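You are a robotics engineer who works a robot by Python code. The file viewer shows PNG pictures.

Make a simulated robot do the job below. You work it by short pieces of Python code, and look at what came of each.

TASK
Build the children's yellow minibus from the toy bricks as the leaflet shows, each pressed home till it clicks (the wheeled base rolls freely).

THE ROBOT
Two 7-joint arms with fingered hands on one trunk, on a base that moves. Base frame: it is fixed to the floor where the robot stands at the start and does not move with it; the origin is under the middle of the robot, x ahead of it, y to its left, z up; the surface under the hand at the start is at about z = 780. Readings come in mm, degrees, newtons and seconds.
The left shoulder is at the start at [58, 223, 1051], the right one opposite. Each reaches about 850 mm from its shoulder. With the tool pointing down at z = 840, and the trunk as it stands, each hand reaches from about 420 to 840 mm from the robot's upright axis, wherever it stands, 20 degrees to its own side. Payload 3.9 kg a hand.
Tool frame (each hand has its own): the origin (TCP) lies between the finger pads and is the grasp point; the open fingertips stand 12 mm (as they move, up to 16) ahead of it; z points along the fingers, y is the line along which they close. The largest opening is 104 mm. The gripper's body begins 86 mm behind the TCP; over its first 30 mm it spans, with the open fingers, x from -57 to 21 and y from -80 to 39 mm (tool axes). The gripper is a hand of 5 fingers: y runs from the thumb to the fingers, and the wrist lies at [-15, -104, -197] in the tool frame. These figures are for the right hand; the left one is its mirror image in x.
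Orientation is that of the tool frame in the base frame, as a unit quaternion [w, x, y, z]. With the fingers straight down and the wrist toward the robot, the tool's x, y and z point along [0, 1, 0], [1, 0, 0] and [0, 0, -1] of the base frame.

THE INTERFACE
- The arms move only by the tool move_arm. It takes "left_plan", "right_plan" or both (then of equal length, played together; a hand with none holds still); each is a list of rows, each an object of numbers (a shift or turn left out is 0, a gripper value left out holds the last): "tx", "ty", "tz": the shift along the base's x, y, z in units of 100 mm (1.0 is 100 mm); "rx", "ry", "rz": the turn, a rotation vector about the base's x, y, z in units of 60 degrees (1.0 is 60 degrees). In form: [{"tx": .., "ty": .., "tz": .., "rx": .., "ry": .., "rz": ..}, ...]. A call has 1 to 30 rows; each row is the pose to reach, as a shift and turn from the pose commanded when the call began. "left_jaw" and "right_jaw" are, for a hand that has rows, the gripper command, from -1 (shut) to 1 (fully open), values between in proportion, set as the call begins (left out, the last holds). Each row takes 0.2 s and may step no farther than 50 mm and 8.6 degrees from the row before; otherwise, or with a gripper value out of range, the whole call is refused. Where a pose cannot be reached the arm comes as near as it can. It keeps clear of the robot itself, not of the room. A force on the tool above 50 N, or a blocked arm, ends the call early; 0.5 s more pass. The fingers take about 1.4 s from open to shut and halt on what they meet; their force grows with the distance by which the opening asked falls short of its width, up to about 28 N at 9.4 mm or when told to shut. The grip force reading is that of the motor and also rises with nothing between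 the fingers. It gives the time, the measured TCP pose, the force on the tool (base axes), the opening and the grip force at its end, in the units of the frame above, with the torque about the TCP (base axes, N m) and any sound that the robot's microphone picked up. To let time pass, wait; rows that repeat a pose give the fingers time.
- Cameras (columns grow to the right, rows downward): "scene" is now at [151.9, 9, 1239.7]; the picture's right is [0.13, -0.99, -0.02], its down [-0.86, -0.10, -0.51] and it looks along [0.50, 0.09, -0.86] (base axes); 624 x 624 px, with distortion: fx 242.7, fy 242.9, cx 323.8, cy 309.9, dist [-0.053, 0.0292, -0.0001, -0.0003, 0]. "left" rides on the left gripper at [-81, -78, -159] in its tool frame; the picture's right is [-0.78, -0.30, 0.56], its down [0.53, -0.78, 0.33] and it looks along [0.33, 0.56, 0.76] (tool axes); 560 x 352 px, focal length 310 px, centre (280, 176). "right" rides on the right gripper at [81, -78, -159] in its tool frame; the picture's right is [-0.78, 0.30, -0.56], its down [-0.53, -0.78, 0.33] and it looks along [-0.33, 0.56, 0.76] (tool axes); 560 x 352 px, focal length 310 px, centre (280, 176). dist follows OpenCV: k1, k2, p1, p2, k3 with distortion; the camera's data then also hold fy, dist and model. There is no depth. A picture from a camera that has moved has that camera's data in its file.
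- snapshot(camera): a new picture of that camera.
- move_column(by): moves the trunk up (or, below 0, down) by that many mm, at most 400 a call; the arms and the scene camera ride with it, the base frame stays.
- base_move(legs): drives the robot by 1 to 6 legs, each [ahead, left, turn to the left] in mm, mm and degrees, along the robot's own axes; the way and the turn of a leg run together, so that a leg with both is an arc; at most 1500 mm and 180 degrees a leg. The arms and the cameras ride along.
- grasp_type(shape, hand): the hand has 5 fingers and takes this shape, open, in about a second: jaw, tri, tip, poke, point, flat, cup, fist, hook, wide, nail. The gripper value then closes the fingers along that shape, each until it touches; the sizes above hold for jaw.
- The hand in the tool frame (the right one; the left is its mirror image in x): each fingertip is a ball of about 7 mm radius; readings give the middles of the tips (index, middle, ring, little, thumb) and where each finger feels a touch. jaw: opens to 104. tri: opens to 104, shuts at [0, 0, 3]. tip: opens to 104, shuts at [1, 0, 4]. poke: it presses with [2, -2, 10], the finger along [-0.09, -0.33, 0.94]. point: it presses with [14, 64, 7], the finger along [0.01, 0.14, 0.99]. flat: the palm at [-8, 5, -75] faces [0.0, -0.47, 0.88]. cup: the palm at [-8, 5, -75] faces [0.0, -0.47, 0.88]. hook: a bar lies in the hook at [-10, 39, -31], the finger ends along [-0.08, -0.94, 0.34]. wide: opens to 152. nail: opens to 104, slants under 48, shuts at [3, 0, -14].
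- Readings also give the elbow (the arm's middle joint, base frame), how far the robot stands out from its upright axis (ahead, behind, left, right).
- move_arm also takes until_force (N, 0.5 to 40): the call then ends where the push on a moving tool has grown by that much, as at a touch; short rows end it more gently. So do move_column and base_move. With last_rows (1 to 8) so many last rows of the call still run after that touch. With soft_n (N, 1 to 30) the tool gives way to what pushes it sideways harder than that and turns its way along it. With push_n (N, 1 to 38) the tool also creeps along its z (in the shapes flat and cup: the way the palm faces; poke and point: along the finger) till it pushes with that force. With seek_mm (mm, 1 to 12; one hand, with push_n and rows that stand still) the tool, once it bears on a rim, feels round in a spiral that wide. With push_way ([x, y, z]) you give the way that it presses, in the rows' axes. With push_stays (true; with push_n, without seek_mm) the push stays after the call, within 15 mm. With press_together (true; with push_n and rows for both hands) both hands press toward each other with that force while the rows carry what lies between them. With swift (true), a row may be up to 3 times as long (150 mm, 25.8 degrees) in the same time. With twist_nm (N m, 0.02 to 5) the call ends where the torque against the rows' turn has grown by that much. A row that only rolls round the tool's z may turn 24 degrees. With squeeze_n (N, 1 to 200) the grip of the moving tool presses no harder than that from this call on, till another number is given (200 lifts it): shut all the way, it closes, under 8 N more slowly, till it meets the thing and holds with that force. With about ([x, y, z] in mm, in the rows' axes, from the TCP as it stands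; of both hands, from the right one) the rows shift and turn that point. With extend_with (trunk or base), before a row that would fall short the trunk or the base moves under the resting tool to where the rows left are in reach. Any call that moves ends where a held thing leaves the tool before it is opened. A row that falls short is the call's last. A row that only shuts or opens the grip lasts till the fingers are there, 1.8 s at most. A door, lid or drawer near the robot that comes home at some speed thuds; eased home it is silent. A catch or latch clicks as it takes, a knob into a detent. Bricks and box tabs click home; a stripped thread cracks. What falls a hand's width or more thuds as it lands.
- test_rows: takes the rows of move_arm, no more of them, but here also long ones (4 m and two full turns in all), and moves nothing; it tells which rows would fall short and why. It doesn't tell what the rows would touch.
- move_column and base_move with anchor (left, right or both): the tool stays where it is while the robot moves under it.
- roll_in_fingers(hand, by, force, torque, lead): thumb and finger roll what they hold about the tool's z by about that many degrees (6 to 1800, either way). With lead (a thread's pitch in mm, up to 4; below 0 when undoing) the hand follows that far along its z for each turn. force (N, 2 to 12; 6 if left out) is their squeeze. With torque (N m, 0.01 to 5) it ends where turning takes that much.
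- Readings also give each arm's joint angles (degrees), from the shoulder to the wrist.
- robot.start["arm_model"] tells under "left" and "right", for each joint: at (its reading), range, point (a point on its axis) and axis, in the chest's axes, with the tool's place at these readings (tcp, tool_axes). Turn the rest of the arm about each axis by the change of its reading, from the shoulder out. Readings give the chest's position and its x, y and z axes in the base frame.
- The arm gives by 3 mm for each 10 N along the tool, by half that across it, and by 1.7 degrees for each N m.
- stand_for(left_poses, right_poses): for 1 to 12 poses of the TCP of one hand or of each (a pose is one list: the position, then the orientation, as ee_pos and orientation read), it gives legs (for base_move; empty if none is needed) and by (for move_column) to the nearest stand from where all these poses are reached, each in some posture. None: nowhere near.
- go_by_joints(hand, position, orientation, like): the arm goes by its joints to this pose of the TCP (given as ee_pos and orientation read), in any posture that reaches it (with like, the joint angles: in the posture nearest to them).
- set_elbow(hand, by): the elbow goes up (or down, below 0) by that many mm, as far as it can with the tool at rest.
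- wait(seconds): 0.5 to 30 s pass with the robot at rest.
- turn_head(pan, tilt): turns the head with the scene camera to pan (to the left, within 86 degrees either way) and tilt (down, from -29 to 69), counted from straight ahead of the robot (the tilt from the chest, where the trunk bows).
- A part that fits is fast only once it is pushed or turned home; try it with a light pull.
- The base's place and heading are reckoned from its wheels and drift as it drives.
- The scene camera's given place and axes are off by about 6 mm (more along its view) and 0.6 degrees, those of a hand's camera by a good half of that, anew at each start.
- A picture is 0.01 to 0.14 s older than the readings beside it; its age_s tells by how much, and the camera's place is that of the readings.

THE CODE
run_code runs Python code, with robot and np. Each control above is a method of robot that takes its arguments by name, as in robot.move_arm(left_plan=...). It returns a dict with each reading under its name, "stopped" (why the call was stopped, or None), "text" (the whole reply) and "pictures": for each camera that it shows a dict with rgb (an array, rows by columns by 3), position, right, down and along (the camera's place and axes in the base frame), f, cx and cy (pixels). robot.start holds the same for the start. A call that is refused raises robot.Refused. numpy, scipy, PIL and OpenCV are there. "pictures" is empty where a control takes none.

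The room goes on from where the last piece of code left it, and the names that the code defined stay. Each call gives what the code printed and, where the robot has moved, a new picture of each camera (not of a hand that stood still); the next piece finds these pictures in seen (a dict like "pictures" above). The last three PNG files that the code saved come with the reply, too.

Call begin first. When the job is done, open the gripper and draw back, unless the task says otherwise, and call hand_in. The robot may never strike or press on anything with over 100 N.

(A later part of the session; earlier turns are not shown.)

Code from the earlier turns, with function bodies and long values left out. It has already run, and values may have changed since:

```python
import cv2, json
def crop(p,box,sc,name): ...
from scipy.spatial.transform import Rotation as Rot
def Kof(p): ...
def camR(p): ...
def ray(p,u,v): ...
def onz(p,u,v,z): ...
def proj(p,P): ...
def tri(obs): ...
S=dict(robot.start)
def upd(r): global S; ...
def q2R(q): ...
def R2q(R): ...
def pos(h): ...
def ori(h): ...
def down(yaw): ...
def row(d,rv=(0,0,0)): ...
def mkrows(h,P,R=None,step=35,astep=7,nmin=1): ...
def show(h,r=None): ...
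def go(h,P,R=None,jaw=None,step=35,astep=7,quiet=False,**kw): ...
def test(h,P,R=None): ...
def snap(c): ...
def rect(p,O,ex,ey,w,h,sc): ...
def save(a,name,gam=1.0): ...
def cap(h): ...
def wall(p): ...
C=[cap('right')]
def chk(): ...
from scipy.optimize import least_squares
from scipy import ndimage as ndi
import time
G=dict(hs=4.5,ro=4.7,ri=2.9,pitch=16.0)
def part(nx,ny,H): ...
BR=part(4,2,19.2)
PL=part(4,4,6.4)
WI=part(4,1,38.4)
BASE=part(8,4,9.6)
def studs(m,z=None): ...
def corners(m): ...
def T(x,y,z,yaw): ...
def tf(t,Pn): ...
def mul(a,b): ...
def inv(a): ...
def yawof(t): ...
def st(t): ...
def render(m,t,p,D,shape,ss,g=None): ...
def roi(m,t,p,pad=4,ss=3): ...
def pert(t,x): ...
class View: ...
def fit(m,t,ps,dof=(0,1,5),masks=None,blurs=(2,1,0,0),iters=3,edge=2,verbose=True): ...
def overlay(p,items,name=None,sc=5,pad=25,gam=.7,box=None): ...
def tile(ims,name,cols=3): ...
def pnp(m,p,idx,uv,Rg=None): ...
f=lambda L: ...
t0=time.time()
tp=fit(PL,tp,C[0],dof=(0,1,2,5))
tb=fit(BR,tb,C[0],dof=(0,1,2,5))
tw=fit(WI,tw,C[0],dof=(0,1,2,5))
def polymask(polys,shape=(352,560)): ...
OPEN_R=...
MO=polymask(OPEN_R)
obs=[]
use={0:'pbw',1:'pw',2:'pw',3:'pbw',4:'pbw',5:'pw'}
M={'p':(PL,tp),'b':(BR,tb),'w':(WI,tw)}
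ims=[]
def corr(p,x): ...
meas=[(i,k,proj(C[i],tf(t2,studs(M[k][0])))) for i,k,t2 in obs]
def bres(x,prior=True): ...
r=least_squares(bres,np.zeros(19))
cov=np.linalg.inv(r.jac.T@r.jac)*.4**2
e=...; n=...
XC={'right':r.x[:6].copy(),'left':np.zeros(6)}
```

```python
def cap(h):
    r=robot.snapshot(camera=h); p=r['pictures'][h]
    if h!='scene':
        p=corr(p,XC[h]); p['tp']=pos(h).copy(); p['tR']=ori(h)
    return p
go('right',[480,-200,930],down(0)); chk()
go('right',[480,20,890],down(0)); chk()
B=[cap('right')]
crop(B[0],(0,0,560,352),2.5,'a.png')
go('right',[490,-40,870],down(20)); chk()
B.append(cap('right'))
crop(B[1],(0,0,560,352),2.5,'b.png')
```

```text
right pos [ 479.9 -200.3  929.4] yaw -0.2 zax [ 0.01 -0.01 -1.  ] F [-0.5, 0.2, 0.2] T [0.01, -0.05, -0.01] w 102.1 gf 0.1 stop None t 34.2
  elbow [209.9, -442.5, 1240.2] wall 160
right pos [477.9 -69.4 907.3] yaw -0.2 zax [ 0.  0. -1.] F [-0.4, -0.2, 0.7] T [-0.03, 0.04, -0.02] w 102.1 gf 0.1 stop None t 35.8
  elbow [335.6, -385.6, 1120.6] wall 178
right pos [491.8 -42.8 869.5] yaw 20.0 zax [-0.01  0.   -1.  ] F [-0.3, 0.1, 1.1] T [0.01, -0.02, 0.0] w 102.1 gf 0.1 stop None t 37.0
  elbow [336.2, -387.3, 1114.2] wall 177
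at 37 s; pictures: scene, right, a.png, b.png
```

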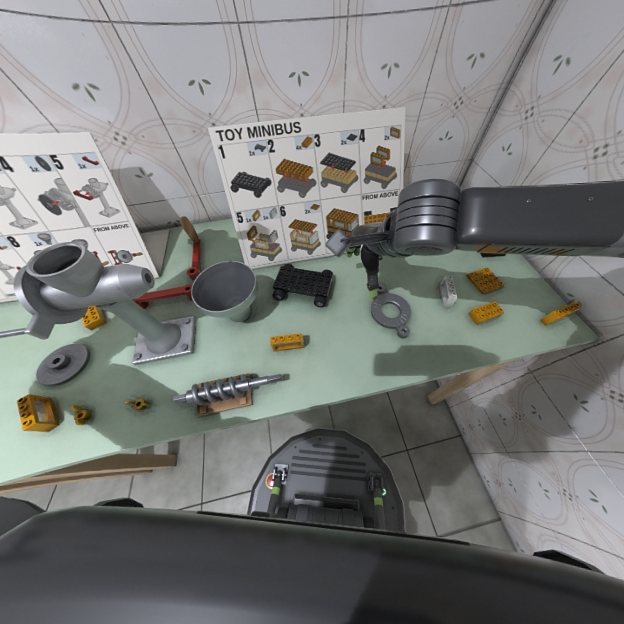

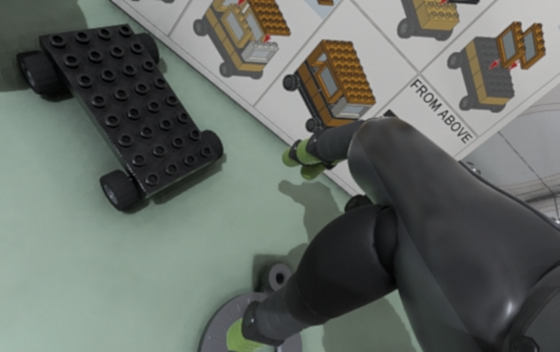

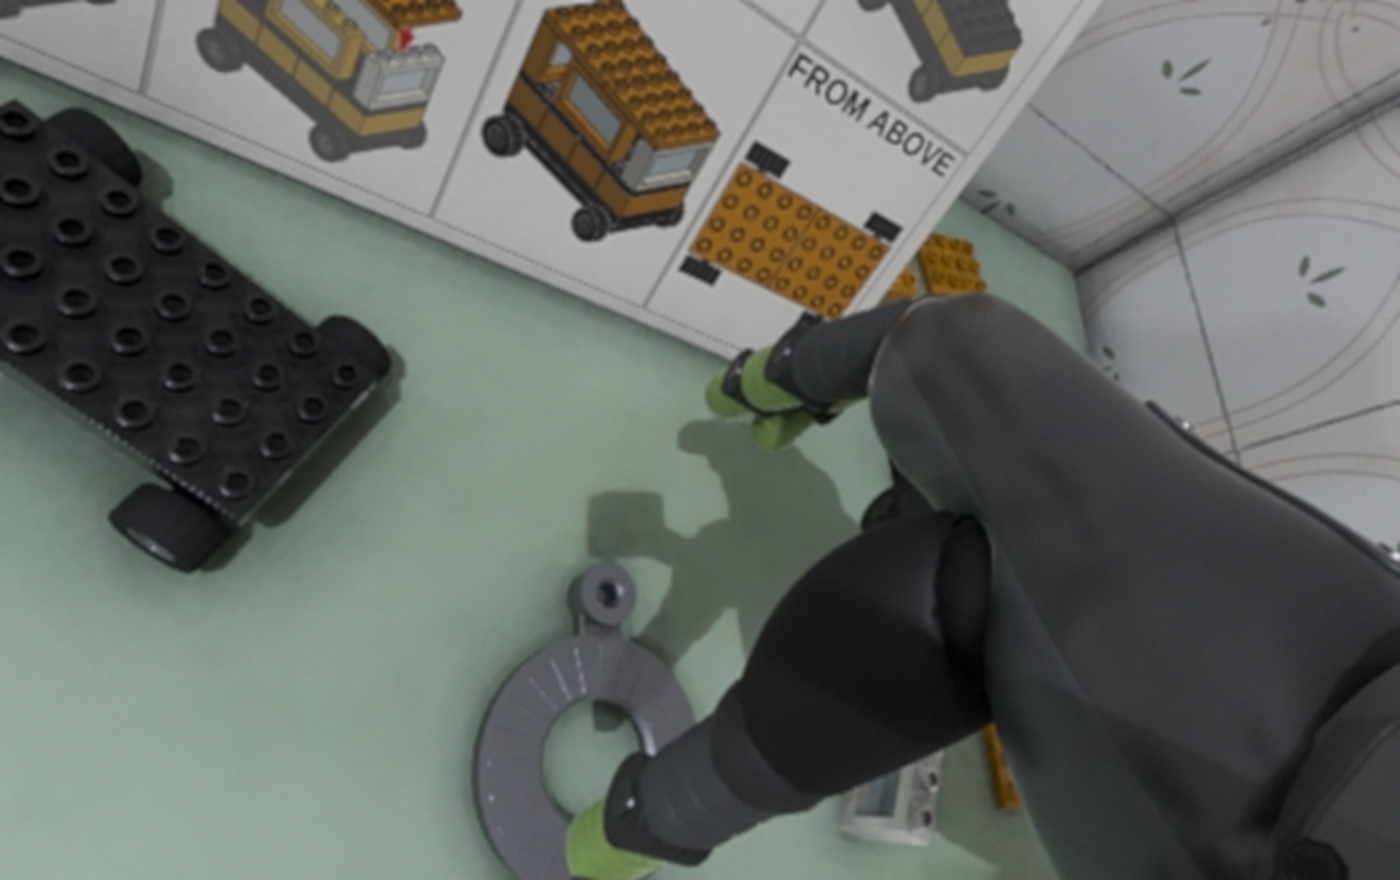

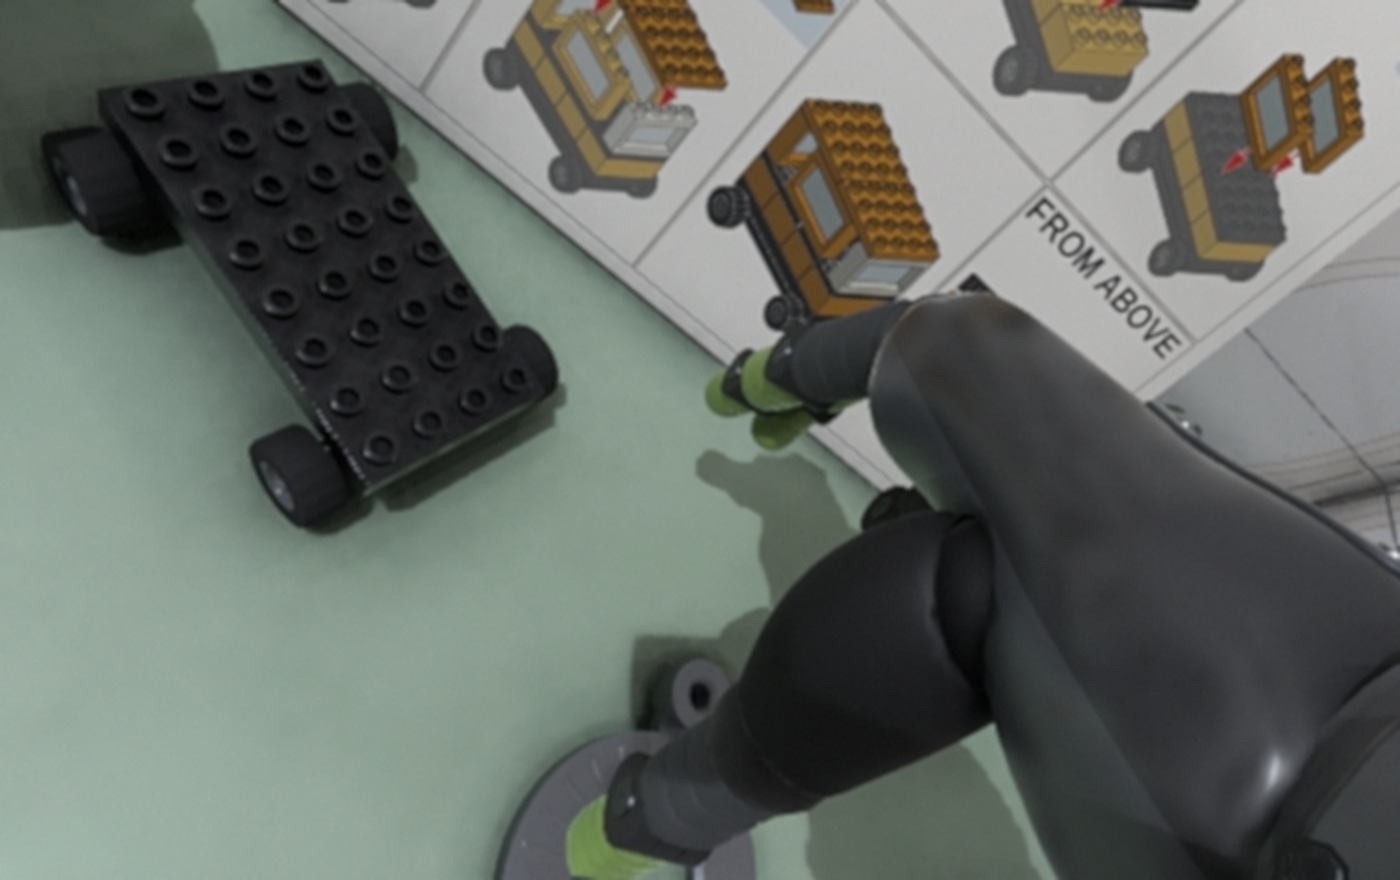

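```python
print(S['text'])
f=lambda L:np.array(L)/2.5-.5
tB,e=pnp(BASE,B[1],[0,3,28,31],f([(144,102),(313,75),(381,447),(516,377)])); print(st(tB),e)
tB=fit(BASE,tB,B[1],dof=(0,1,2,5),masks=[MO],edge=-1)
tB2=fit(BASE,tB,B[0],dof=(0,1,2,5),masks=[MO],edge=-1)
tB=fit(BASE,tB,B,dof=(0,1,2,5),masks=[MO,MO],edge=-1)
overlay(B[1],[(BASE,tB)],'a.png',sc=5,gam=.5)
print(test('right',[510,90,840],down(-5)))
print(robot.stand_for(right_poses=[[505,50,840]+R2q(down(-5)),[515,140,840]+R2q(down(-5))]))
```

```text
time_s: 37.0
left_ee_pos: [400.3, 401.4, 1131.7]
left_orientation: [0.001, 0.573, 0.82, -0.002]
left_force: [0.2, -0.5, 1.2]
left_ft_torque: [0.0, 0.0, 0.0]
left_grip_width: 103.7
left_gripper_force: 0.0
left_shape: jaw
left_fingertips: [[-5.8, 58.1, 3.3], [10.8, 59.0, 4.5], [28.2, 60.2, -0.3], [43.3, 57.0, -19.7], [0.4, -59.4, 1.8]]
left_joint angles: [134.3, 74.2, -72.7, 109.2, 85.2, -112.5, 48.7]
left_elbow: [144.4, 529.2, 1120.5]
right_ee_pos: [491.8, -42.8, 869.5]
right_orientation: [-0.003, 0.574, 0.819, -0.001]
right_force: [-0.3, 0.1, 1.1]
right_ft_torque: [0.01, -0.02, 0.0]
right_grip_width: 102.1
right_gripper_force: 0.1
right_shape: tri
right_fingertips: [[9.7, 58.2, 3.1], [-9.2, 58.4, 4.5], [-24.8, -6.6, -55.3], [-35.5, -9.4, -60.6], [0.6, -59.6, 2.5]]
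right_joint angles: [-67.6, 146.5, 78.3, 116.8, 62.6, -66.0, 72.0]
right_elbow: [336.2, -387.3, 1114.2]
right joints allow a turn about the tool's z of: [0.0, -70.0]
trunk travel left (down, up): [-175.0, 216.0]
robot x, y, heading: [1.9, -2.2, -0.2]
stands out: [569.0, 423.0, 604.0, 453.0]
chest position: [19.0, 1.6, 1058.3]
chest axes: [[0.9862, -0.0002, -0.1658], [0.0, 1.0, -0.0013], [0.1658, 0.0013, 0.9862]]
head pan, tilt: [4.9, 48.1]
p=[506.51  86.68 810.83] yaw=-97.62 up=[ 0. -0.] 0.2498016861233907
fit p=[506.29  86.46 812.22] yaw=-97.76 up=[ 0. -0.] q ['0.84']
fit p=[506.2   87.76 811.34] yaw=-97.72 up=[ 0. -0.] q ['0.83']
fit p=[506.46  86.8  811.83] yaw=-97.73 up=[ 0. -0.] q ['0.72', '0.83']
right hand would fall short: row 1, 2, 3 (row 1: joint 1, 2 at its end (1 is at the shoulder); short by 48.0 mm and 8.0 degrees; another posture of the arm reaches the last pose; with extend_with the robot looks for a place from which the rows are in reach)
right fingertips at the last pose, as now bent (base frame): [[568.0, 96.0, 837.0], [568.0, 78.0, 836.0], [500.0, 68.0, 895.0], [498.0, 57.0, 901.0], [450.0, 97.0, 838.0]]
{'stopped': None, 'text': 'legs: []\nby: 0.0', 'legs': [], 'by': 0.0, 'pictures': {}}
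at 37 s; pictures: scene, a.png
```

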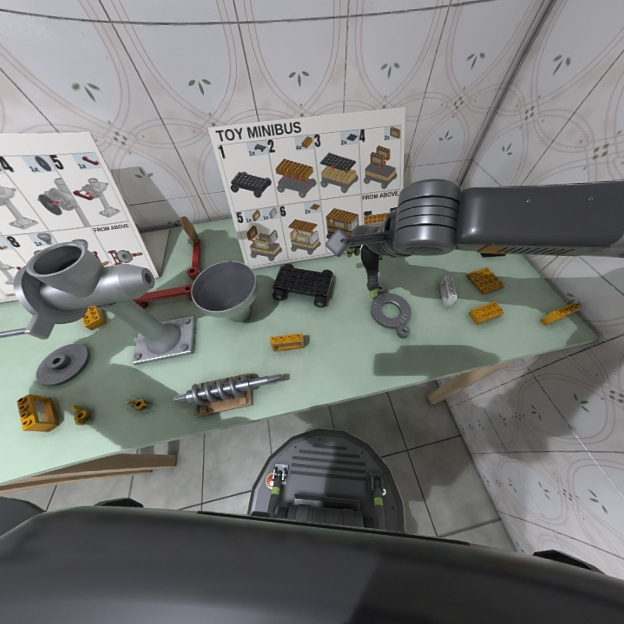

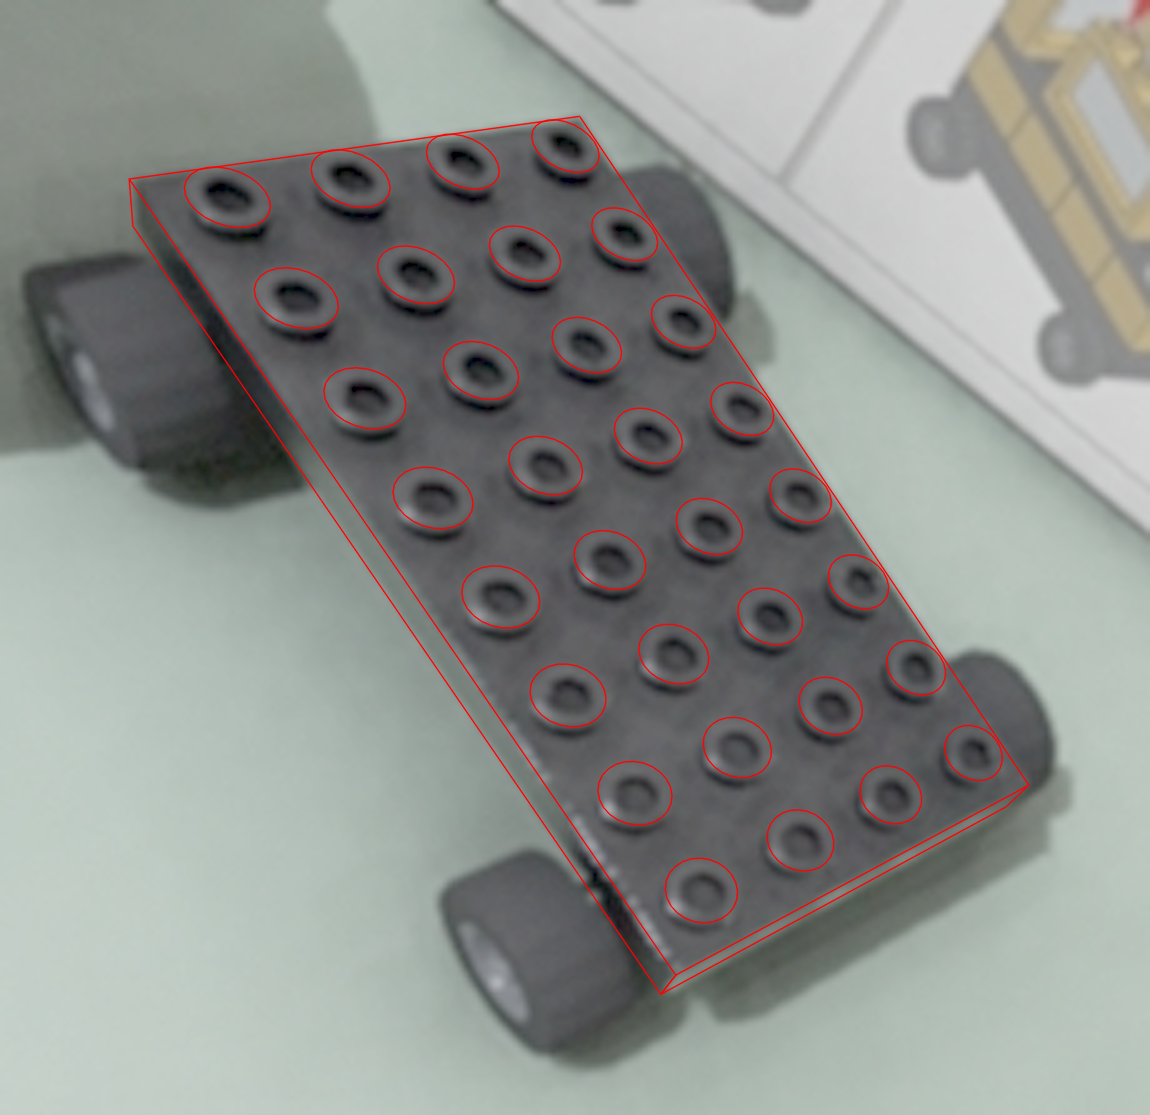

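```python
AM=robot.start['arm_model']
def rotm(a,th):
    K=np.array([[0,-a[2],a[1]],[a[2],0,-a[0]],[-a[1],a[0],0]]); return np.eye(3)+np.sin(th)*K+(1-np.cos(th))*K@K
def chest(): return np.array(S['chest position'],float),np.array(S['chest axes'],float).T
def fk(h,q,ch=None):
    m=AM[h]; cp,cR=ch or chest(); R=cR.copy(); t=cp.copy(); pts=[]; ax=[]
    for i in range(7):
        a=np.array(m['axis'][i]); a=a/np.linalg.norm(a); p0=np.array(m['point'][i])
        pts.append(R@p0+t); ax.append(R@a)
        Ri=rotm(a,np.radians(q[i]-m['at'][i])); t=t+R@(p0-Ri@p0); R=R@Ri
    return R@np.array(m['tcp'])+t,R@np.array(m['tool_axes']).T,np.array(pts),np.array(ax)
p_,R_,pts,ax=fk('right',S['right_joint angles']); print(p_,pos('right'),pts[3],S['right_elbow']); print(pts)
def ik(h,Pt,Rt,q0,ch=None,center=0.0,n=60):
    rg=np.array(AM[h]['range']); q=np.array(q0,float); Rm=Rt.as_matrix(); mid=rg.mean(1); hw=(rg[:,1]-rg[:,0])/2
    for it in range(n):
        p,R,pts,ax=fk(h,q,ch)
        e=np.r_[(np.array(Pt)-p)/300,Rot.from_matrix(Rm@R.T).as_rotvec()]
        J=np.vstack([np.cross(ax,p-pts).T/300,ax.T])
        Jp=J.T@np.linalg.inv(J@J.T+1e-4*np.eye(6)); dq=Jp@e
        if center and it<n-8: dq+=(np.eye(7)-Jp@J)@(-center*((q-mid)/hw)**5)
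        dq*=min(1,.3/(np.abs(dq).max()+1e-9)); q=np.clip(q+np.degrees(dq),rg[:,0],rg[:,1])
        if not center and np.abs(e).max()<1e-4: break
    p,R,pts,ax=fk(h,q,ch)
    return q,np.linalg.norm(p-Pt)+np.degrees(Rot.from_matrix(Rm@R.T).magnitude()),np.min(np.minimum(q-rg[:,0],rg[:,1]-q)),pts[3]
SEEDS=[[90,30,-50,90,40,-90,40],[60,60,-50,90,70,-80,30],[110,40,-100,110,60,-60,70],[40,40,0,90,0,-90,0],[60,40,-50,90,40,-80,-60],[80,70,-80,80,60,-60,120]]
def best(h,Pt,Rt,ch=None):
    out=[ik(h,Pt,Rt,s0,ch,center=.6) for s0 in SEEDS]
    out.sort(key=lambda o:(o[1]>1)*o[1]*10-o[2]); return out[0]
for Pt,yw in (([506,87,830],-8),([513,135,830],-8),([506,87,880],82),([513,142,880],82),([461,-329,790],-67),([562,-358,790],24),([506,87,830],-98)):
    q,e,mg,el=best('right',Pt,down(yw)); print(Pt,yw,q.round(),'err %.1f margin %.0f'%(e,mg),el.round(),'wall %.0f'%wall(el))
# other parts
def guess(m,p,uv,z,long=True):
    W=np.array([onz(p,u,v,z) for u,v in uv]); d=W[1]-W[0]
    return T(*W.mean(0),np.degrees(np.arctan2(d[1],d[0])))
ims=[]
for i in (1,2,5): ims.append(cv2.resize(C[i]['rgb'][0:200,90:400],None,fx=3,fy=3,interpolation=cv2.INTER_CUBIC))
tile(ims,'a.png',1)
```

```text
[490.24 -41.23 870.86] [491.8 -42.8 869.5] [ 335.01 -384.17 1112.91] [336.2, -387.3, 1114.2]
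[[  57.28 -150.41 1052.77]
 [  57.26 -219.91 1052.95]
 [ 137.09 -274.05 1071.4 ]
 [ 335.01 -384.17 1112.91]
 [ 368.58 -292.07 1100.57]
 [ 398.28  -91.16 1068.63]
 [ 429.2   -79.8  1024.45]]
[506, 87, 830] -8 [104.   2. -99.  94.  57. -88. 102.] err 0.0 margin 25 [ 385. -212. 1074.] wall 330
[513, 135, 830] -8 [102.  -6. -97.  83.  57. -88. 100.] err 0.0 margin 17 [ 381. -165. 1064.] wall 377
[506, 87, 880] 82 [ 90.  14. -73.  85.  89. -68. -15.] err 0.0 margin 37 [ 376. -283. 1008.] wall 265
[513, 142, 880] 82 [ 92.   5. -74.  75.  88. -67. -15.] err 0.0 margin 28 [ 383. -230. 1015.] wall 314
[461, -329, 790] -67 [  97.   59. -100.  119.   54. -103.  127.] err 0.0 margin 12 [ 245. -489. 1043.] wall 105
[562, -358, 790] 24 [ 69.  67. -61.  93.  79. -54.  -1.] err 0.0 margin 51 [ 187. -514.  988.] wall 98
[506, 87, 830] -98 [ 104.  -23. -108.   38.   95. -115.  157.] err 26.2 margin 0 [ 351.  -74. 1069.] wall 472
at 37 s; pictures: a.png
```

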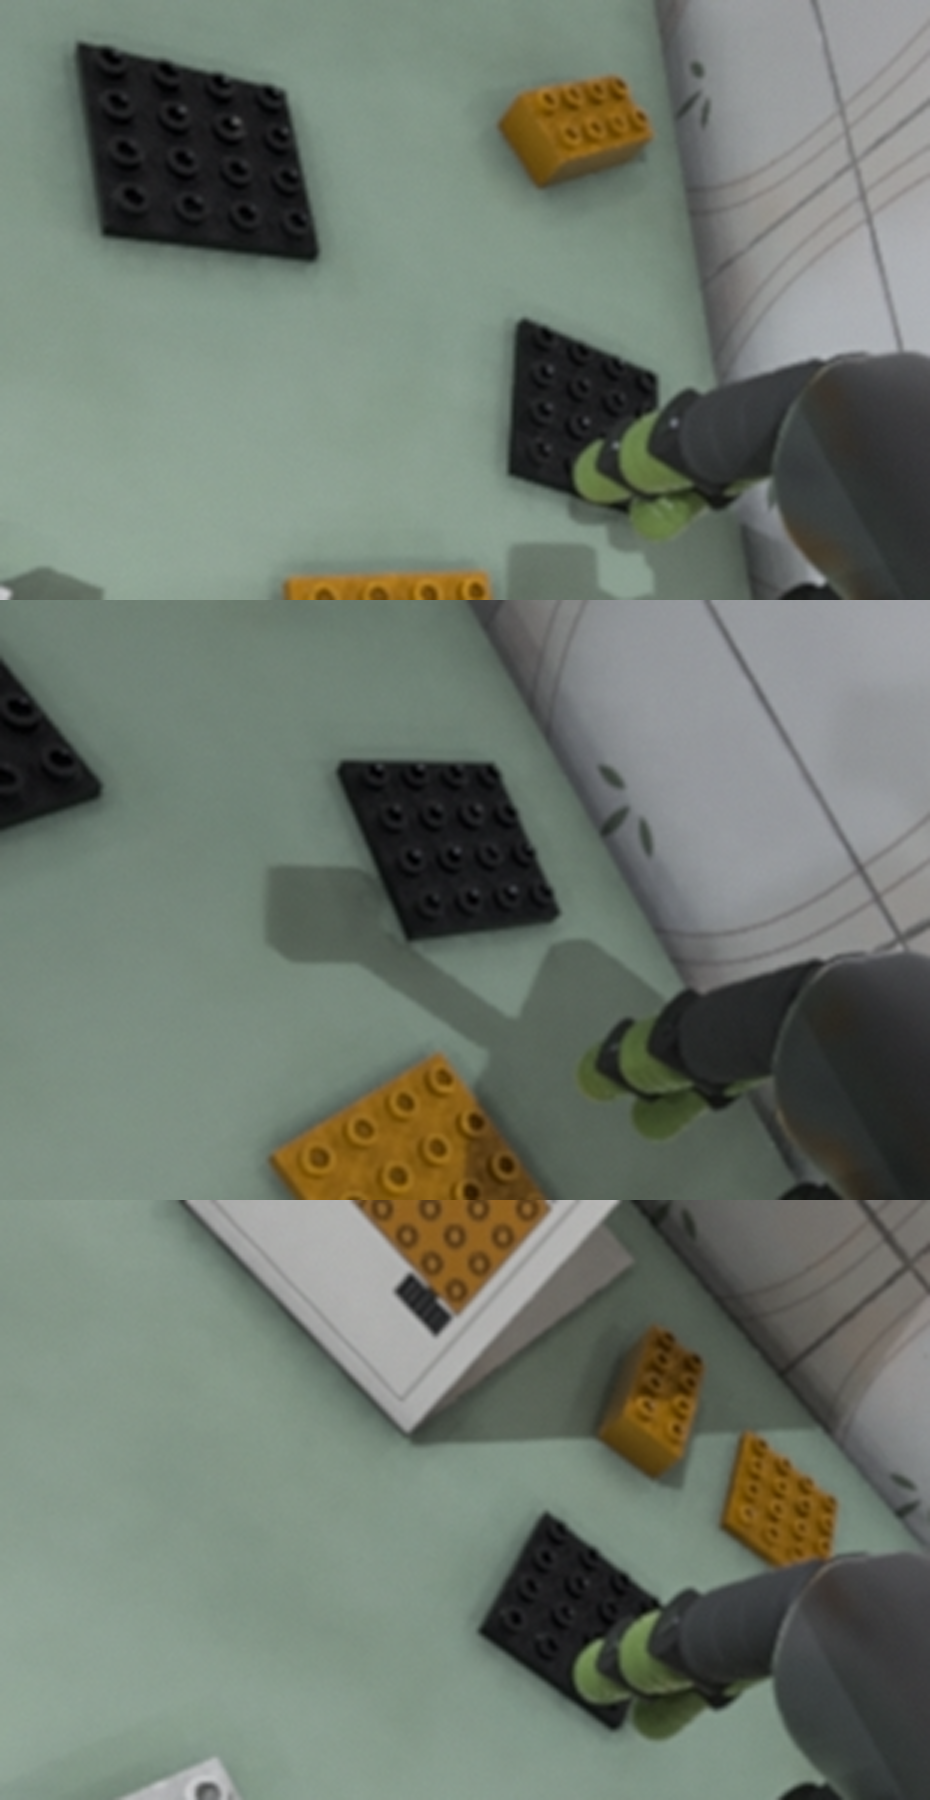

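```python
Cc=[corr(p,XC['right']) for p in C]
g=lambda L,k:[((u/3+90-.5),((v-600*k)/3-.5)) for u,v in L]
ZT=779.5
W={}
def sq(p,uv,z):
    Wp=np.array([onz(p,u,v,z) for u,v in uv]); d=Wp[1]-Wp[0]
    return T(*Wp.mean(0),np.degrees(np.arctan2(d[1],d[0]))-45)
W['bp2']=fit(PL,sq(Cc[1],g([(80,45),(317,255)],0),ZT+6),Cc[1],dof=(0,1,5))
W['bp1']=fit(PL,sq(Cc[2],g([(342,763),(558,912)],1),ZT+6),Cc[2],dof=(0,1,5))
t=guess(BR,Cc[1],g([(560,115),(630,103)],0),ZT+23.7); t=(t[0]-[0,0,4.5],t[1])
W['b2']=fit(BR,t,Cc[1],dof=(0,1,5))
t=guess(BR,Cc[5],g([(662,1418),(680,1350)],2),ZT+23.7); t=(t[0]-[0,0,4.5],t[1])
W['b3']=fit(BR,t,Cc[5],dof=(0,1,5))
W['yp2']=fit(PL,sq(Cc[0],[(279,-2),(311,51)],ZT+6),[Cc[0],Cc[5]],dof=(0,1,5))
W['b1']=fit(BR,tb,[Cc[0],Cc[3]],dof=(0,1,2,5)); W['yp1']=fit(PL,tp,[Cc[0],Cc[1]],dof=(0,1,2,5)); W['ww']=fit(WI,tw,[Cc[0],Cc[5]],dof=(0,1,2,5))
tile([overlay(Cc[1],[(PL,W['bp2']),(BR,W['b2'])],sc=4,pad=8),overlay(Cc[5],[(PL,W['yp2']),(BR,W['b3'])],sc=4,pad=8),overlay(Cc[2],[(PL,W['bp1'])],sc=4,pad=8)],'a.png',2)
print('corner',onz(Cc[0],380,70,ZT), 'wall edge',onz(Cc[1],309,0,ZT),onz(Cc[1],340,197,ZT),'leaflet BR',onz(Cc[5],226,78,ZT),'back foot',onz(Cc[5],301,21,ZT))
for k,t in W.items():
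    print(k,st(t),'wall %.0f'%wall(t[0]))
    for dy in (-180,-90,0,90,180):
        yw=yawof(t)+dy
        if -95<yw<110:
            q,e,mg,el=best('right',t[0]*[1,1,0]+[0,0,790],down(yw)); print('    yaw %.0f'%yw,q.round(),'err %.1f margin %.0f'%(e,mg),el.round(),'wall %.0f'%wall(el))
```

```text
fit p=[ 697.79 -247.98  785.5 ] yaw=-152.06 up=[ 0. -0.] q ['0.92']
fit p=[ 679.12 -401.91  785.5 ] yaw=-171.15 up=[ 0. -0.] q ['0.91']
fit p=[ 809.26 -367.5   798.7 ] yaw=-38.36 up=[ 0. -0.] q ['0.87']
fit p=[ 798.18 -180.87  798.7 ] yaw=34.61 up=[0. 0.] q ['0.77']
fit p=[ 850.8  -251.04  785.5 ] yaw=-146.24 up=[ 0. -0.] q ['0.91', '0.66']
fit p=[ 460.31 -328.44  796.36] yaw=-67.08 up=[ 0. -0.] q ['0.72', '0.69']
fit p=[ 562.09 -357.68  782.85] yaw=24.49 up=[0. 0.] q ['0.63', '0.83']
fit p=[ 507.49 -249.57  820.04] yaw=-2.15 up=[ 0. -0.] q ['0.85', '0.66']
corner [ 975.57 -393.66  779.5 ] wall edge [ 950.92 -399.25  779.5 ] [ 644.68 -488.98  779.5 ] leaflet BR [ 676.63 -161.53  779.5 ] back foot [ 857.35 -109.36  779.5 ]
bp2 p=[ 697.79 -247.98  785.5 ] yaw=-152.06 up=[ 0. -0.] wall 207
    yaw -62 [ 92.  19. -87.  52.  47. -89.  96.] err 0.0 margin 26 [ 371. -308. 1011.] wall 243
    yaw 28 [ 79.  35. -61.  60.  73. -59. -10.] err 0.0 margin 56 [ 322. -393.  965.] wall 175
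bp1 p=[ 679.12 -401.91  785.5 ] yaw=-171.15 up=[ 0. -0.] wall 65
    yaw -81 [ 91.  29. -84.  44.  47. -90.  97.] err 0.0 margin 25 [ 352. -359. 1011.] wall 200
    yaw 9 [ 77.  48. -59.  60.  71. -57.  -2.] err 0.0 margin 58 [ 276. -451.  973.] wall 133
b2 p=[ 809.26 -367.5   798.7 ] yaw=-38.36 up=[ 0. -0.] wall 60
    yaw -38 [ 82.  11. -13.  24.  -6. -63.  37.] err 40.5 margin 22 [ 371. -278.  974.] wall 271
    yaw 52 [ 93.  18. -14.   2.  45. -76. -77.] err 123.5 margin 0 [ 371. -314. 1040.] wall 236
b3 p=[ 798.18 -180.87  798.7 ] yaw=34.61 up=[0. 0.] wall 242
    yaw -55 [ 93.  -6. -88.   7.  49. -72.  77.] err 50.3 margin 5 [ 379. -163. 1017.] wall 379
    yaw 35 [ 92.   2. -21.   2.  44. -57. -44.] err 42.8 margin 0 [ 385. -224. 1032.] wall 319
yp2 p=[ 850.8  -251.04  785.5 ] yaw=-146.24 up=[ 0. -0.] wall 160
    yaw -56 [ 93.  -0. -94.   7.  55. -67.  73.] err 96.0 margin 5 [ 382. -199. 1012.] wall 344
    yaw 34 [ 93.   6. -16.   2.  38. -59. -48.] err 104.9 margin 0 [ 384. -249. 1035.] wall 296
b1 p=[ 460.31 -328.44  796.36] yaw=-67.08 up=[ 0. -0.] wall 198
    yaw -67 [  97.   58. -100.  119.   54. -103.  128.] err 0.0 margin 12 [ 245. -489. 1043.] wall 105
    yaw 23 [ 63.  82. -64. 118.  71. -48.  17.] err 0.0 margin 26 [ 114. -542. 1023.] wall 92
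yp1 p=[ 562.09 -357.68  782.85] yaw=24.49 up=[0. 0.] wall 140
    yaw -66 [ 94.  51. -94.  95.  51. -95. 111.] err 0.0 margin 20 [ 277. -463. 1031.] wall 121
    yaw 24 [ 69.  67. -61.  93.  80. -54.  -2.] err 0.0 margin 51 [ 187. -514.  988.] wall 98
ww p=[ 507.49 -249.57  820.04] yaw=-2.15 up=[ 0. -0.] wall 260
    yaw -92 [ 108.   33. -114.   96.   79. -103.  154.] err 0.0 margin 12 [ 340. -383. 1089.] wall 180
    yaw -2 [ 75.  62. -73. 119.  45. -72.  63.] err 0.0 margin 25 [ 216. -500.  987.] wall 103
    yaw 88 [ 71.  54. -59.  87. 106. -77. -63.] err 0.0 margin 38 [ 242. -476.  963.] wall 119
at 37 s; pictures: a.png
```

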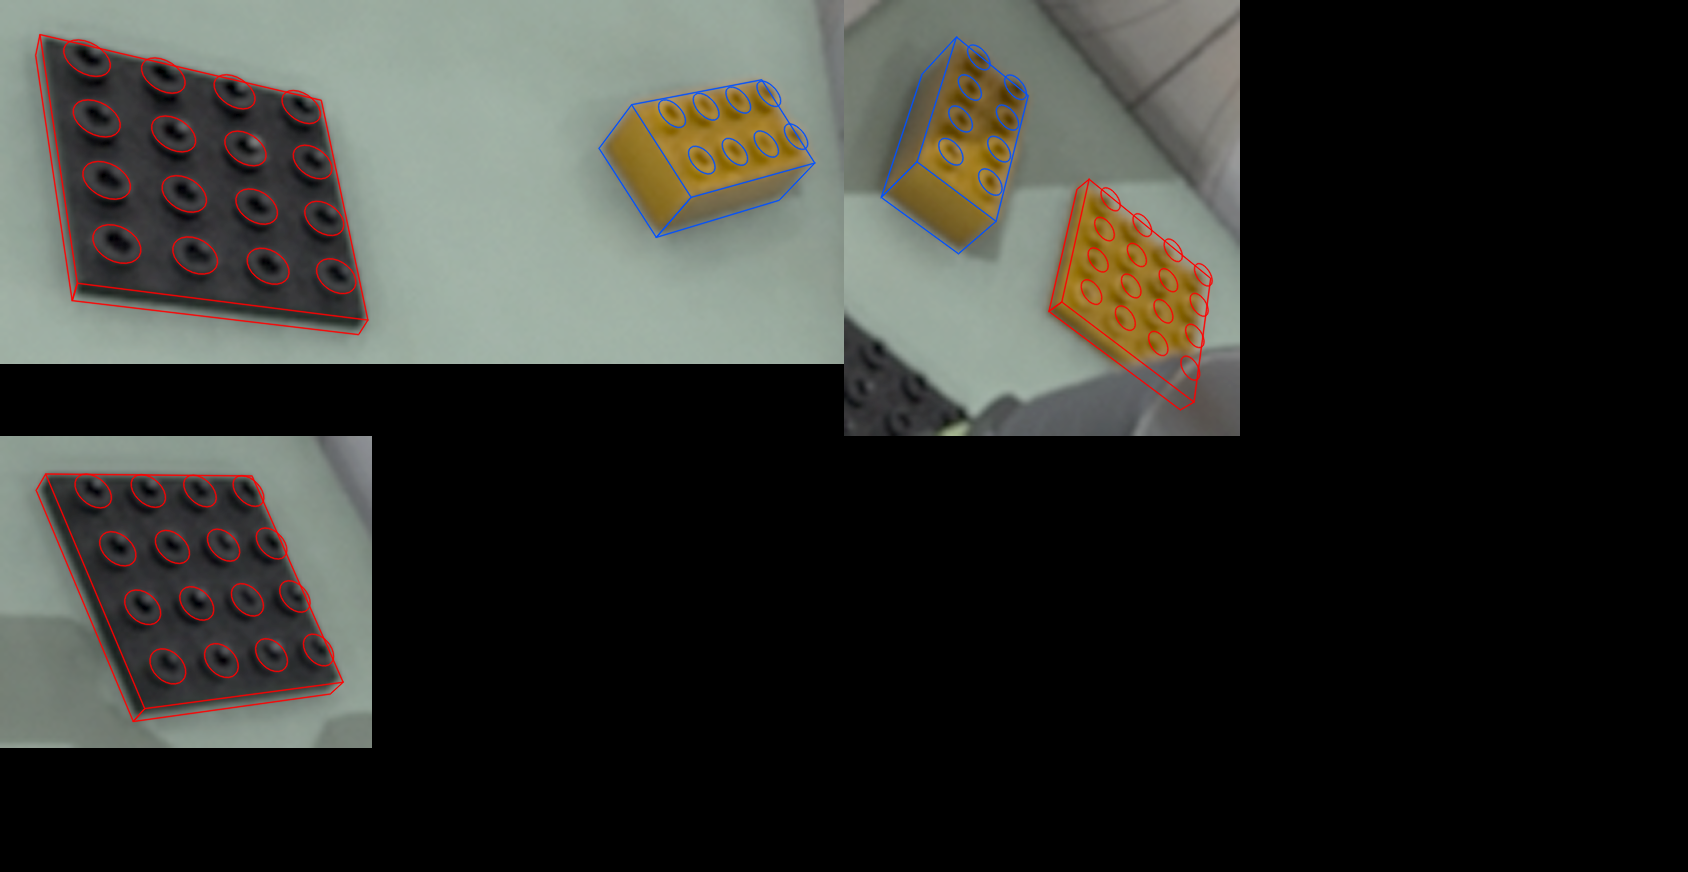

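```python
go('right',[470,-180,1010],down(10)); chk(); print(S['right_joint angles'])
q,e,mg,el=best('right',[480,-180,1010],down(0)); print(q.round(),e,mg,el)
try:
    r=upd(robot.go_by_joints(hand='right',position=[480,-180,1010],orientation=R2q(down(0)),like=[float(x) for x in q])); show('right'); print(S['right_joint angles']); chk()
except robot.Refused as ex: print(ex)
```

```text
right pos [ 469.2 -178.2 1009.2] yaw 10.2 zax [ 0.  0. -1.] F [0.2, 0.6, 0.0] T [-0.03, -0.03, -0.02] w 102.1 gf 0.2 stop None t 38.8
  elbow [222.0, -475.3, 1180.2] wall 125
[-41.6, 126.0, 74.9, 120.8, 86.8, -72.3, 58.3]
[122.  52. -86. 119.  79. -88.  67.] 7.235179918731551e-14 25.018166304083167 [ 257.46 -465.84 1139.63]
right pos [ 481.3 -179.  1010.9] yaw 0.2 zax [ 0.  0. -1.] F [0.8, 0.0, -0.3] T [-0.02, 0.01, -0.01] w 102.1 gf 0.0 stop None t 45.0
[117.7, 51.3, -81.0, 119.0, 77.3, -90.5, 66.8]
  elbow [265.9, -467.1, 1125.4] wall 120
at 45 s; pictures: scene, right
```

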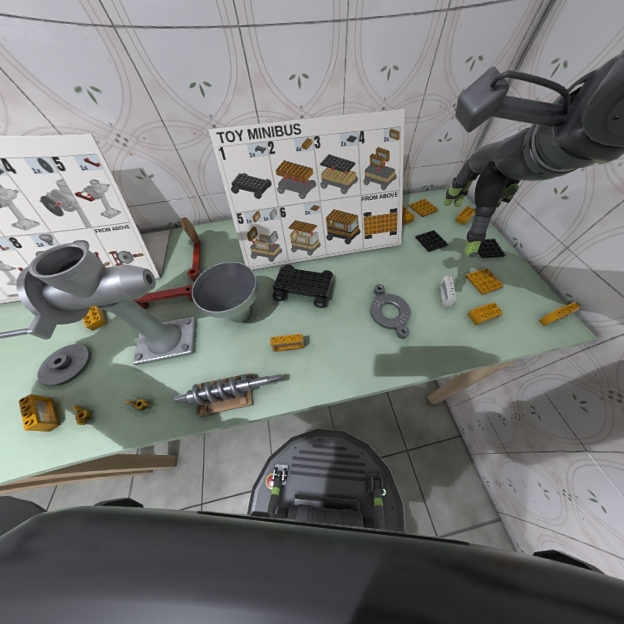

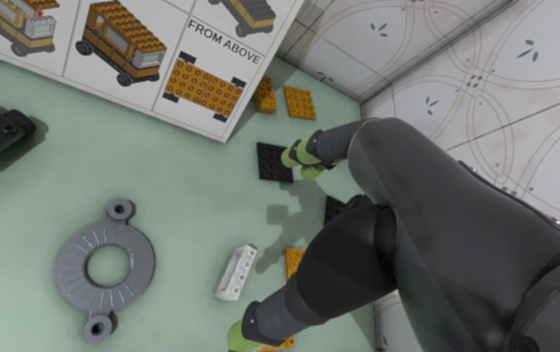

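```python
def jw(w): return float(np.clip(2*w/103-1,-1,1))
def rel(h,d,n=1,rv=(0,0,0),hold=0,jaw=None,quiet=False,**kw):
    rows=[row(np.array(d,float)*(i+1)/n,np.array(rv,float)*(i+1)/n) for i in range(n)]; rows+=[rows[-1]]*hold
    a={h+'_plan':rows}
    if jaw is not None: a[h+'_jaw']=jaw
    r=upd(robot.move_arm(**a,**kw))
    if not quiet:
        show(h)
        ex_=[l for l in r['text'].split('\n') if not any(l.startswith(k) for k in ('time_s','left_','right_','trunk','robot x','stands','chest','head','left joints','right joints'))]
        ex_+=[l for l in r['text'].split('\n') if 'touch' in l and l.startswith(h+'_')]
        if ex_: print('   ',ex_)
    return r
go('right',[575,-150,880],down(0),jaw=jw(64)); chk()
go('right',[575,-150,802],down(0)); print(S['right_fingertips'])
r=rel('right',[0,0,-20],n=14,until_force=2)
print(r['text'])
r=upd(robot.wait(seconds=1)); show('right')
rel('right',[0,0,60],n=3)
```

```text
right pos [ 573.7 -151.2  878.3] yaw 0.2 zax [-0. -0. -1.] F [-0.7, 0.1, -0.2] T [0.01, 0.0, 0.0] w 64.0 gf 0.0 stop None t 46.5
  elbow [313.0, -428.4, 1072.5] wall 144
right pos [ 574.4 -150.2  803.4] yaw -0.4 zax [-0.  0. -1.] F [0.6, -0.2, 0.2] T [-0.02, 0.01, -0.02] w 64.0 gf 0.1 stop None t 47.7
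[[9.0, 39.4, 4.4], [-8.9, 39.7, 4.0], [-24.8, -6.6, -55.3], [-37.0, -8.2, -61.1], [-0.5, -39.6, 2.7]]
right pos [ 574.7 -150.   791.4] yaw -0.4 zax [ 0.  0. -1.] F [-0.3, 0.5, 1.0] T [-0.02, -0.04, 0.0] w 64.0 gf 0.1 stop stopped in row 10 (right hand): the force on the tool changed by as much as was asked; the commanded pose now lies on the row's line, as far along as the tool got t 50.3
    ["stopped in row 10 (right hand): the force on the tool changed by as much as was asked; the commanded pose now lies on the row's line, as far along as the tool got", 'right_touch: [-, [-13.2, 38.4, 12.1], -, -, -]']
time_s: 50.3
left_ee_pos: [400.5, 401.5, 1131.3]
left_orientation: [0.001, 0.573, 0.82, -0.002]
left_force: [0.5, 0.5, 0.1]
left_ft_torque: [0.01, 0.01, -0.01]
left_grip_width: 103.7
left_gripper_force: 0.0
left_shape: jaw
left_fingertips: [[-5.8, 58.1, 3.3], [10.8, 59.0, 4.5], [28.2, 60.2, -0.3], [43.3, 57.0, -19.7], [0.4, -59.4, 1.8]]
left_joint angles: [134.2, 74.3, -72.6, 109.2, 85.2, -112.5, 48.6]
left_elbow: [142.1, 531.1, 1118.0]
right_ee_pos: [574.7, -150.0, 791.4]
right_orientation: [0.0, 0.71, 0.705, 0.0]
right_force: [-0.3, 0.5, 1.0]
right_ft_torque: [-0.02, -0.04, 0.0]
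right_grip_width: 64.0
right_gripper_force: 0.1
right_shape: tri
right_fingertips: [[9.0, 39.4, 4.4], [-8.6, 39.6, 3.7], [-24.8, -6.6, -55.3], [-37.0, -8.2, -61.1], [-0.5, -39.6, 2.7]]
right_touch: [-, [-13.2, 38.4, 12.1], -, -, -]
right_joint angles: [95.3, 41.2, -95.8, 104.0, 49.4, -68.3, 73.0]
right_elbow: [314.3, -423.7, 1032.4]
right joints allow a turn about the tool's z of: [140.0, -190.0]
trunk travel left (down, up): [-176.0, 215.0]
robot x, y, heading: [1.9, -2.2, -0.2]
stands out: [644.0, 423.0, 604.0, 490.0]
chest position: [19.8, 1.2, 1058.6]
chest axes: [[0.9861, -0.0002, -0.1659], [0.0, 1.0, -0.0009], [0.1659, 0.0009, 0.9861]]
head pan, tilt: [4.9, 48.1]
stopped in row 10 (right hand): the force on the tool changed by as much as was asked; the commanded pose now lies on the row's line, as far along as the tool got
right pos [ 575.2 -149.8  791.9] yaw -0.5 zax [ 0. -0. -1.] F [-0.8, 0.1, 1.0] T [-0.02, -0.06, -0.03] w 63.4 gf 0.1 stop None t 51.3
right pos [ 574.2 -149.7  851.2] yaw -0.3 zax [-0.  0. -1.] F [-0.2, -0.1, 0.7] T [0.0, -0.02, -0.05] w 63.4 gf 0.0 stop None t 52.4
at 52 s; pictures: scene, right
```

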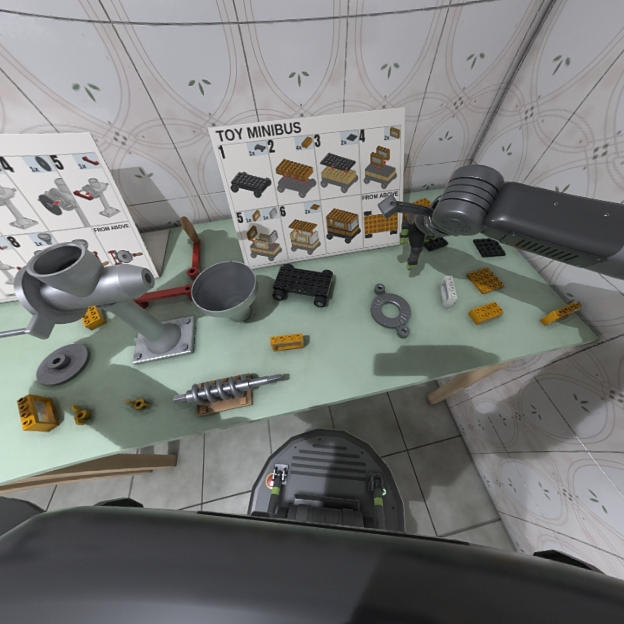

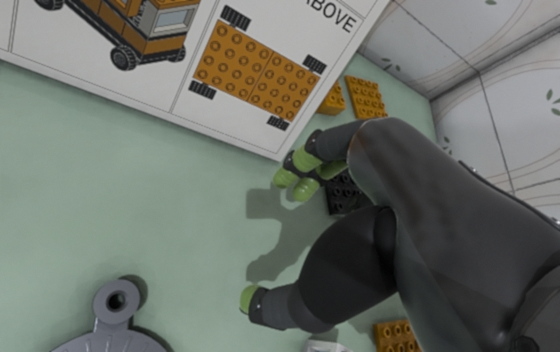

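```python
ZT=779.4
zs={'p':ZT+6.4,'b':ZT+19.2,'w':ZT+38.4}
def bres2(x):
    out=[]
    for i,k,uv in meas:
        j='pbw'.index(k); m,t=M[k]; y=x[6+4*j:10+4*j]
        e=(proj(corr(corr(C[i],x[:6]),x[18+6*i:24+6*i]),tf(pert(t,np.r_[y[:3],0,0,y[3]]),studs(m)))-uv)/np.sqrt(len(uv))*2/.3
        out.append(e.ravel())
    out.append(x[:3]/2.0); out.append(x[3:6]/.25)
    out.append((x[18:].reshape(-1,6)/[.6,.6,.6,.12,.12,.12]).ravel())
    out.append([(M[k][1][0][2]+x[8+4*j]-zs[k])/(.5 if k!='p' else 2) for j,k in enumerate('pbw')])
    return np.concatenate(out)
r=least_squares(bres2,np.zeros(54)); print(r.x[:6],r.cost); print(r.x[18:].reshape(-1,6))
cov=np.linalg.inv(r.jac.T@r.jac); print(np.sqrt(np.diag(cov))[:6])
for j,k in enumerate('pbw'):
    y=r.x[6+4*j:10+4*j]; t=pert(M[k][1],np.r_[y[:3],0,0,y[3]]); print(k,st(t)); W[{'p':'yp1','b':'b1','w':'ww'}[k]]=(np.r_[t[0][:2],zs[k]],t[1])
XC['right']=r.x[:6].copy()
P64=[[(267,178),(282,157),(298,143),(314,125),(364,112),(402,112),(560,225),(560,352),(330,352),(298,338),(246,328),(233,300),(240,280),(280,283),(293,277),(307,238),(338,212),(345,180),(324,187),(318,203),(296,208),(274,193)]]
M64=polymask(P64)
def lime(p):
    a=p['rgb'].astype(float); return (a[...,1]>a[...,0]*1.04)&(a[...,1]>a[...,2]*1.4)&(a[...,1]>45)
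def yellow(p):
    a=p['rgb'].astype(float); return (a[...,0]>a[...,1]*1.15)&(a[...,0]>a[...,2]*2.0)&(a[...,0]>35)
def ymask(p):
    a=p['rgb'].astype(float); y=yellow(p)
    dark=(a.max(-1)<75)&~y&(a[...,1]<a[...,2]*1.12)
    return ndi.binary_dilation(y,iterations=4)&~ndi.binary_dilation(ndi.binary_opening(lime(p)|dark,iterations=1),iterations=2)
t=W['b1']; yw=yawof(t)
print(test('right',[460,-328,870],down(yw)))
go('right',[500,-280,900],down(-30),jaw=jw(90)); chk()
go('right',[t[0][0],t[0][1],850],down(yw)); chk(); print(S['right_joint angles'])
p=cap('right'); t=fit(BR,t,p,masks=[ymask(p)]); overlay(p,[(BR,t)],'a.png')
```

```text
[-0.07  0.04  0.89 -0.14 -0.03  0.03] 42.8732945185534
[[-0.35  0.15  0.5  -0.03 -0.18  0.01]
 [-0.14 -0.29 -1.4  -0.03  0.15  0.01]
 [-0.31 -0.08  0.98  0.06 -0.1  -0.06]
 [-0.61  0.41 -0.22  0.17  0.03 -0.2 ]
 [ 1.27  0.14  0.25 -0.18  0.06  0.17]
 [ 0.15 -0.32 -0.04 -0.03  0.03  0.07]]
[0.85 0.82 0.67 0.17 0.17 0.19]
p p=[ 562.18 -358.2   785.8 ] yaw=24.59 up=[0. 0.]
b p=[ 460.86 -328.94  798.35] yaw=-66.82 up=[ 0. -0.]
w p=[ 508.21 -249.34  818.09] yaw=-1.87 up=[ 0. -0.]
every row is in reach
right fingertips at the last pose, as now bent (base frame): [[484.0, -360.0, 867.0], [469.0, -367.0, 867.0], [435.0, -331.0, 926.0], [424.0, -335.0, 932.0], [445.0, -291.0, 868.0]]
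right pos [ 499.4 -280.4  899.5] yaw -30.0 zax [ 0.   -0.01 -1.  ] F [-0.5, 0.3, -0.5] T [0.01, 0.0, -0.01] w 91.3 gf 0.1 stop None t 54.1
  elbow [237.3, -497.8, 1077.0] wall 99
right pos [ 461.2 -329.5  852.9] yaw -66.9 zax [ 0. -0. -1.] F [-0.4, 0.1, -0.1] T [0.02, 0.03, 0.0] w 91.3 gf 0.1 stop None t 55.8
  elbow [241.2, -496.1, 1055.8] wall 100
[100.7, 59.3, -92.5, 120.2, 59.3, -110.3, 122.6]
fit p=[ 460.38 -328.65  798.6 ] yaw=-66.91 up=[ 0. -0.] q ['0.72']
at 56 s; pictures: scene, right, a.png
```

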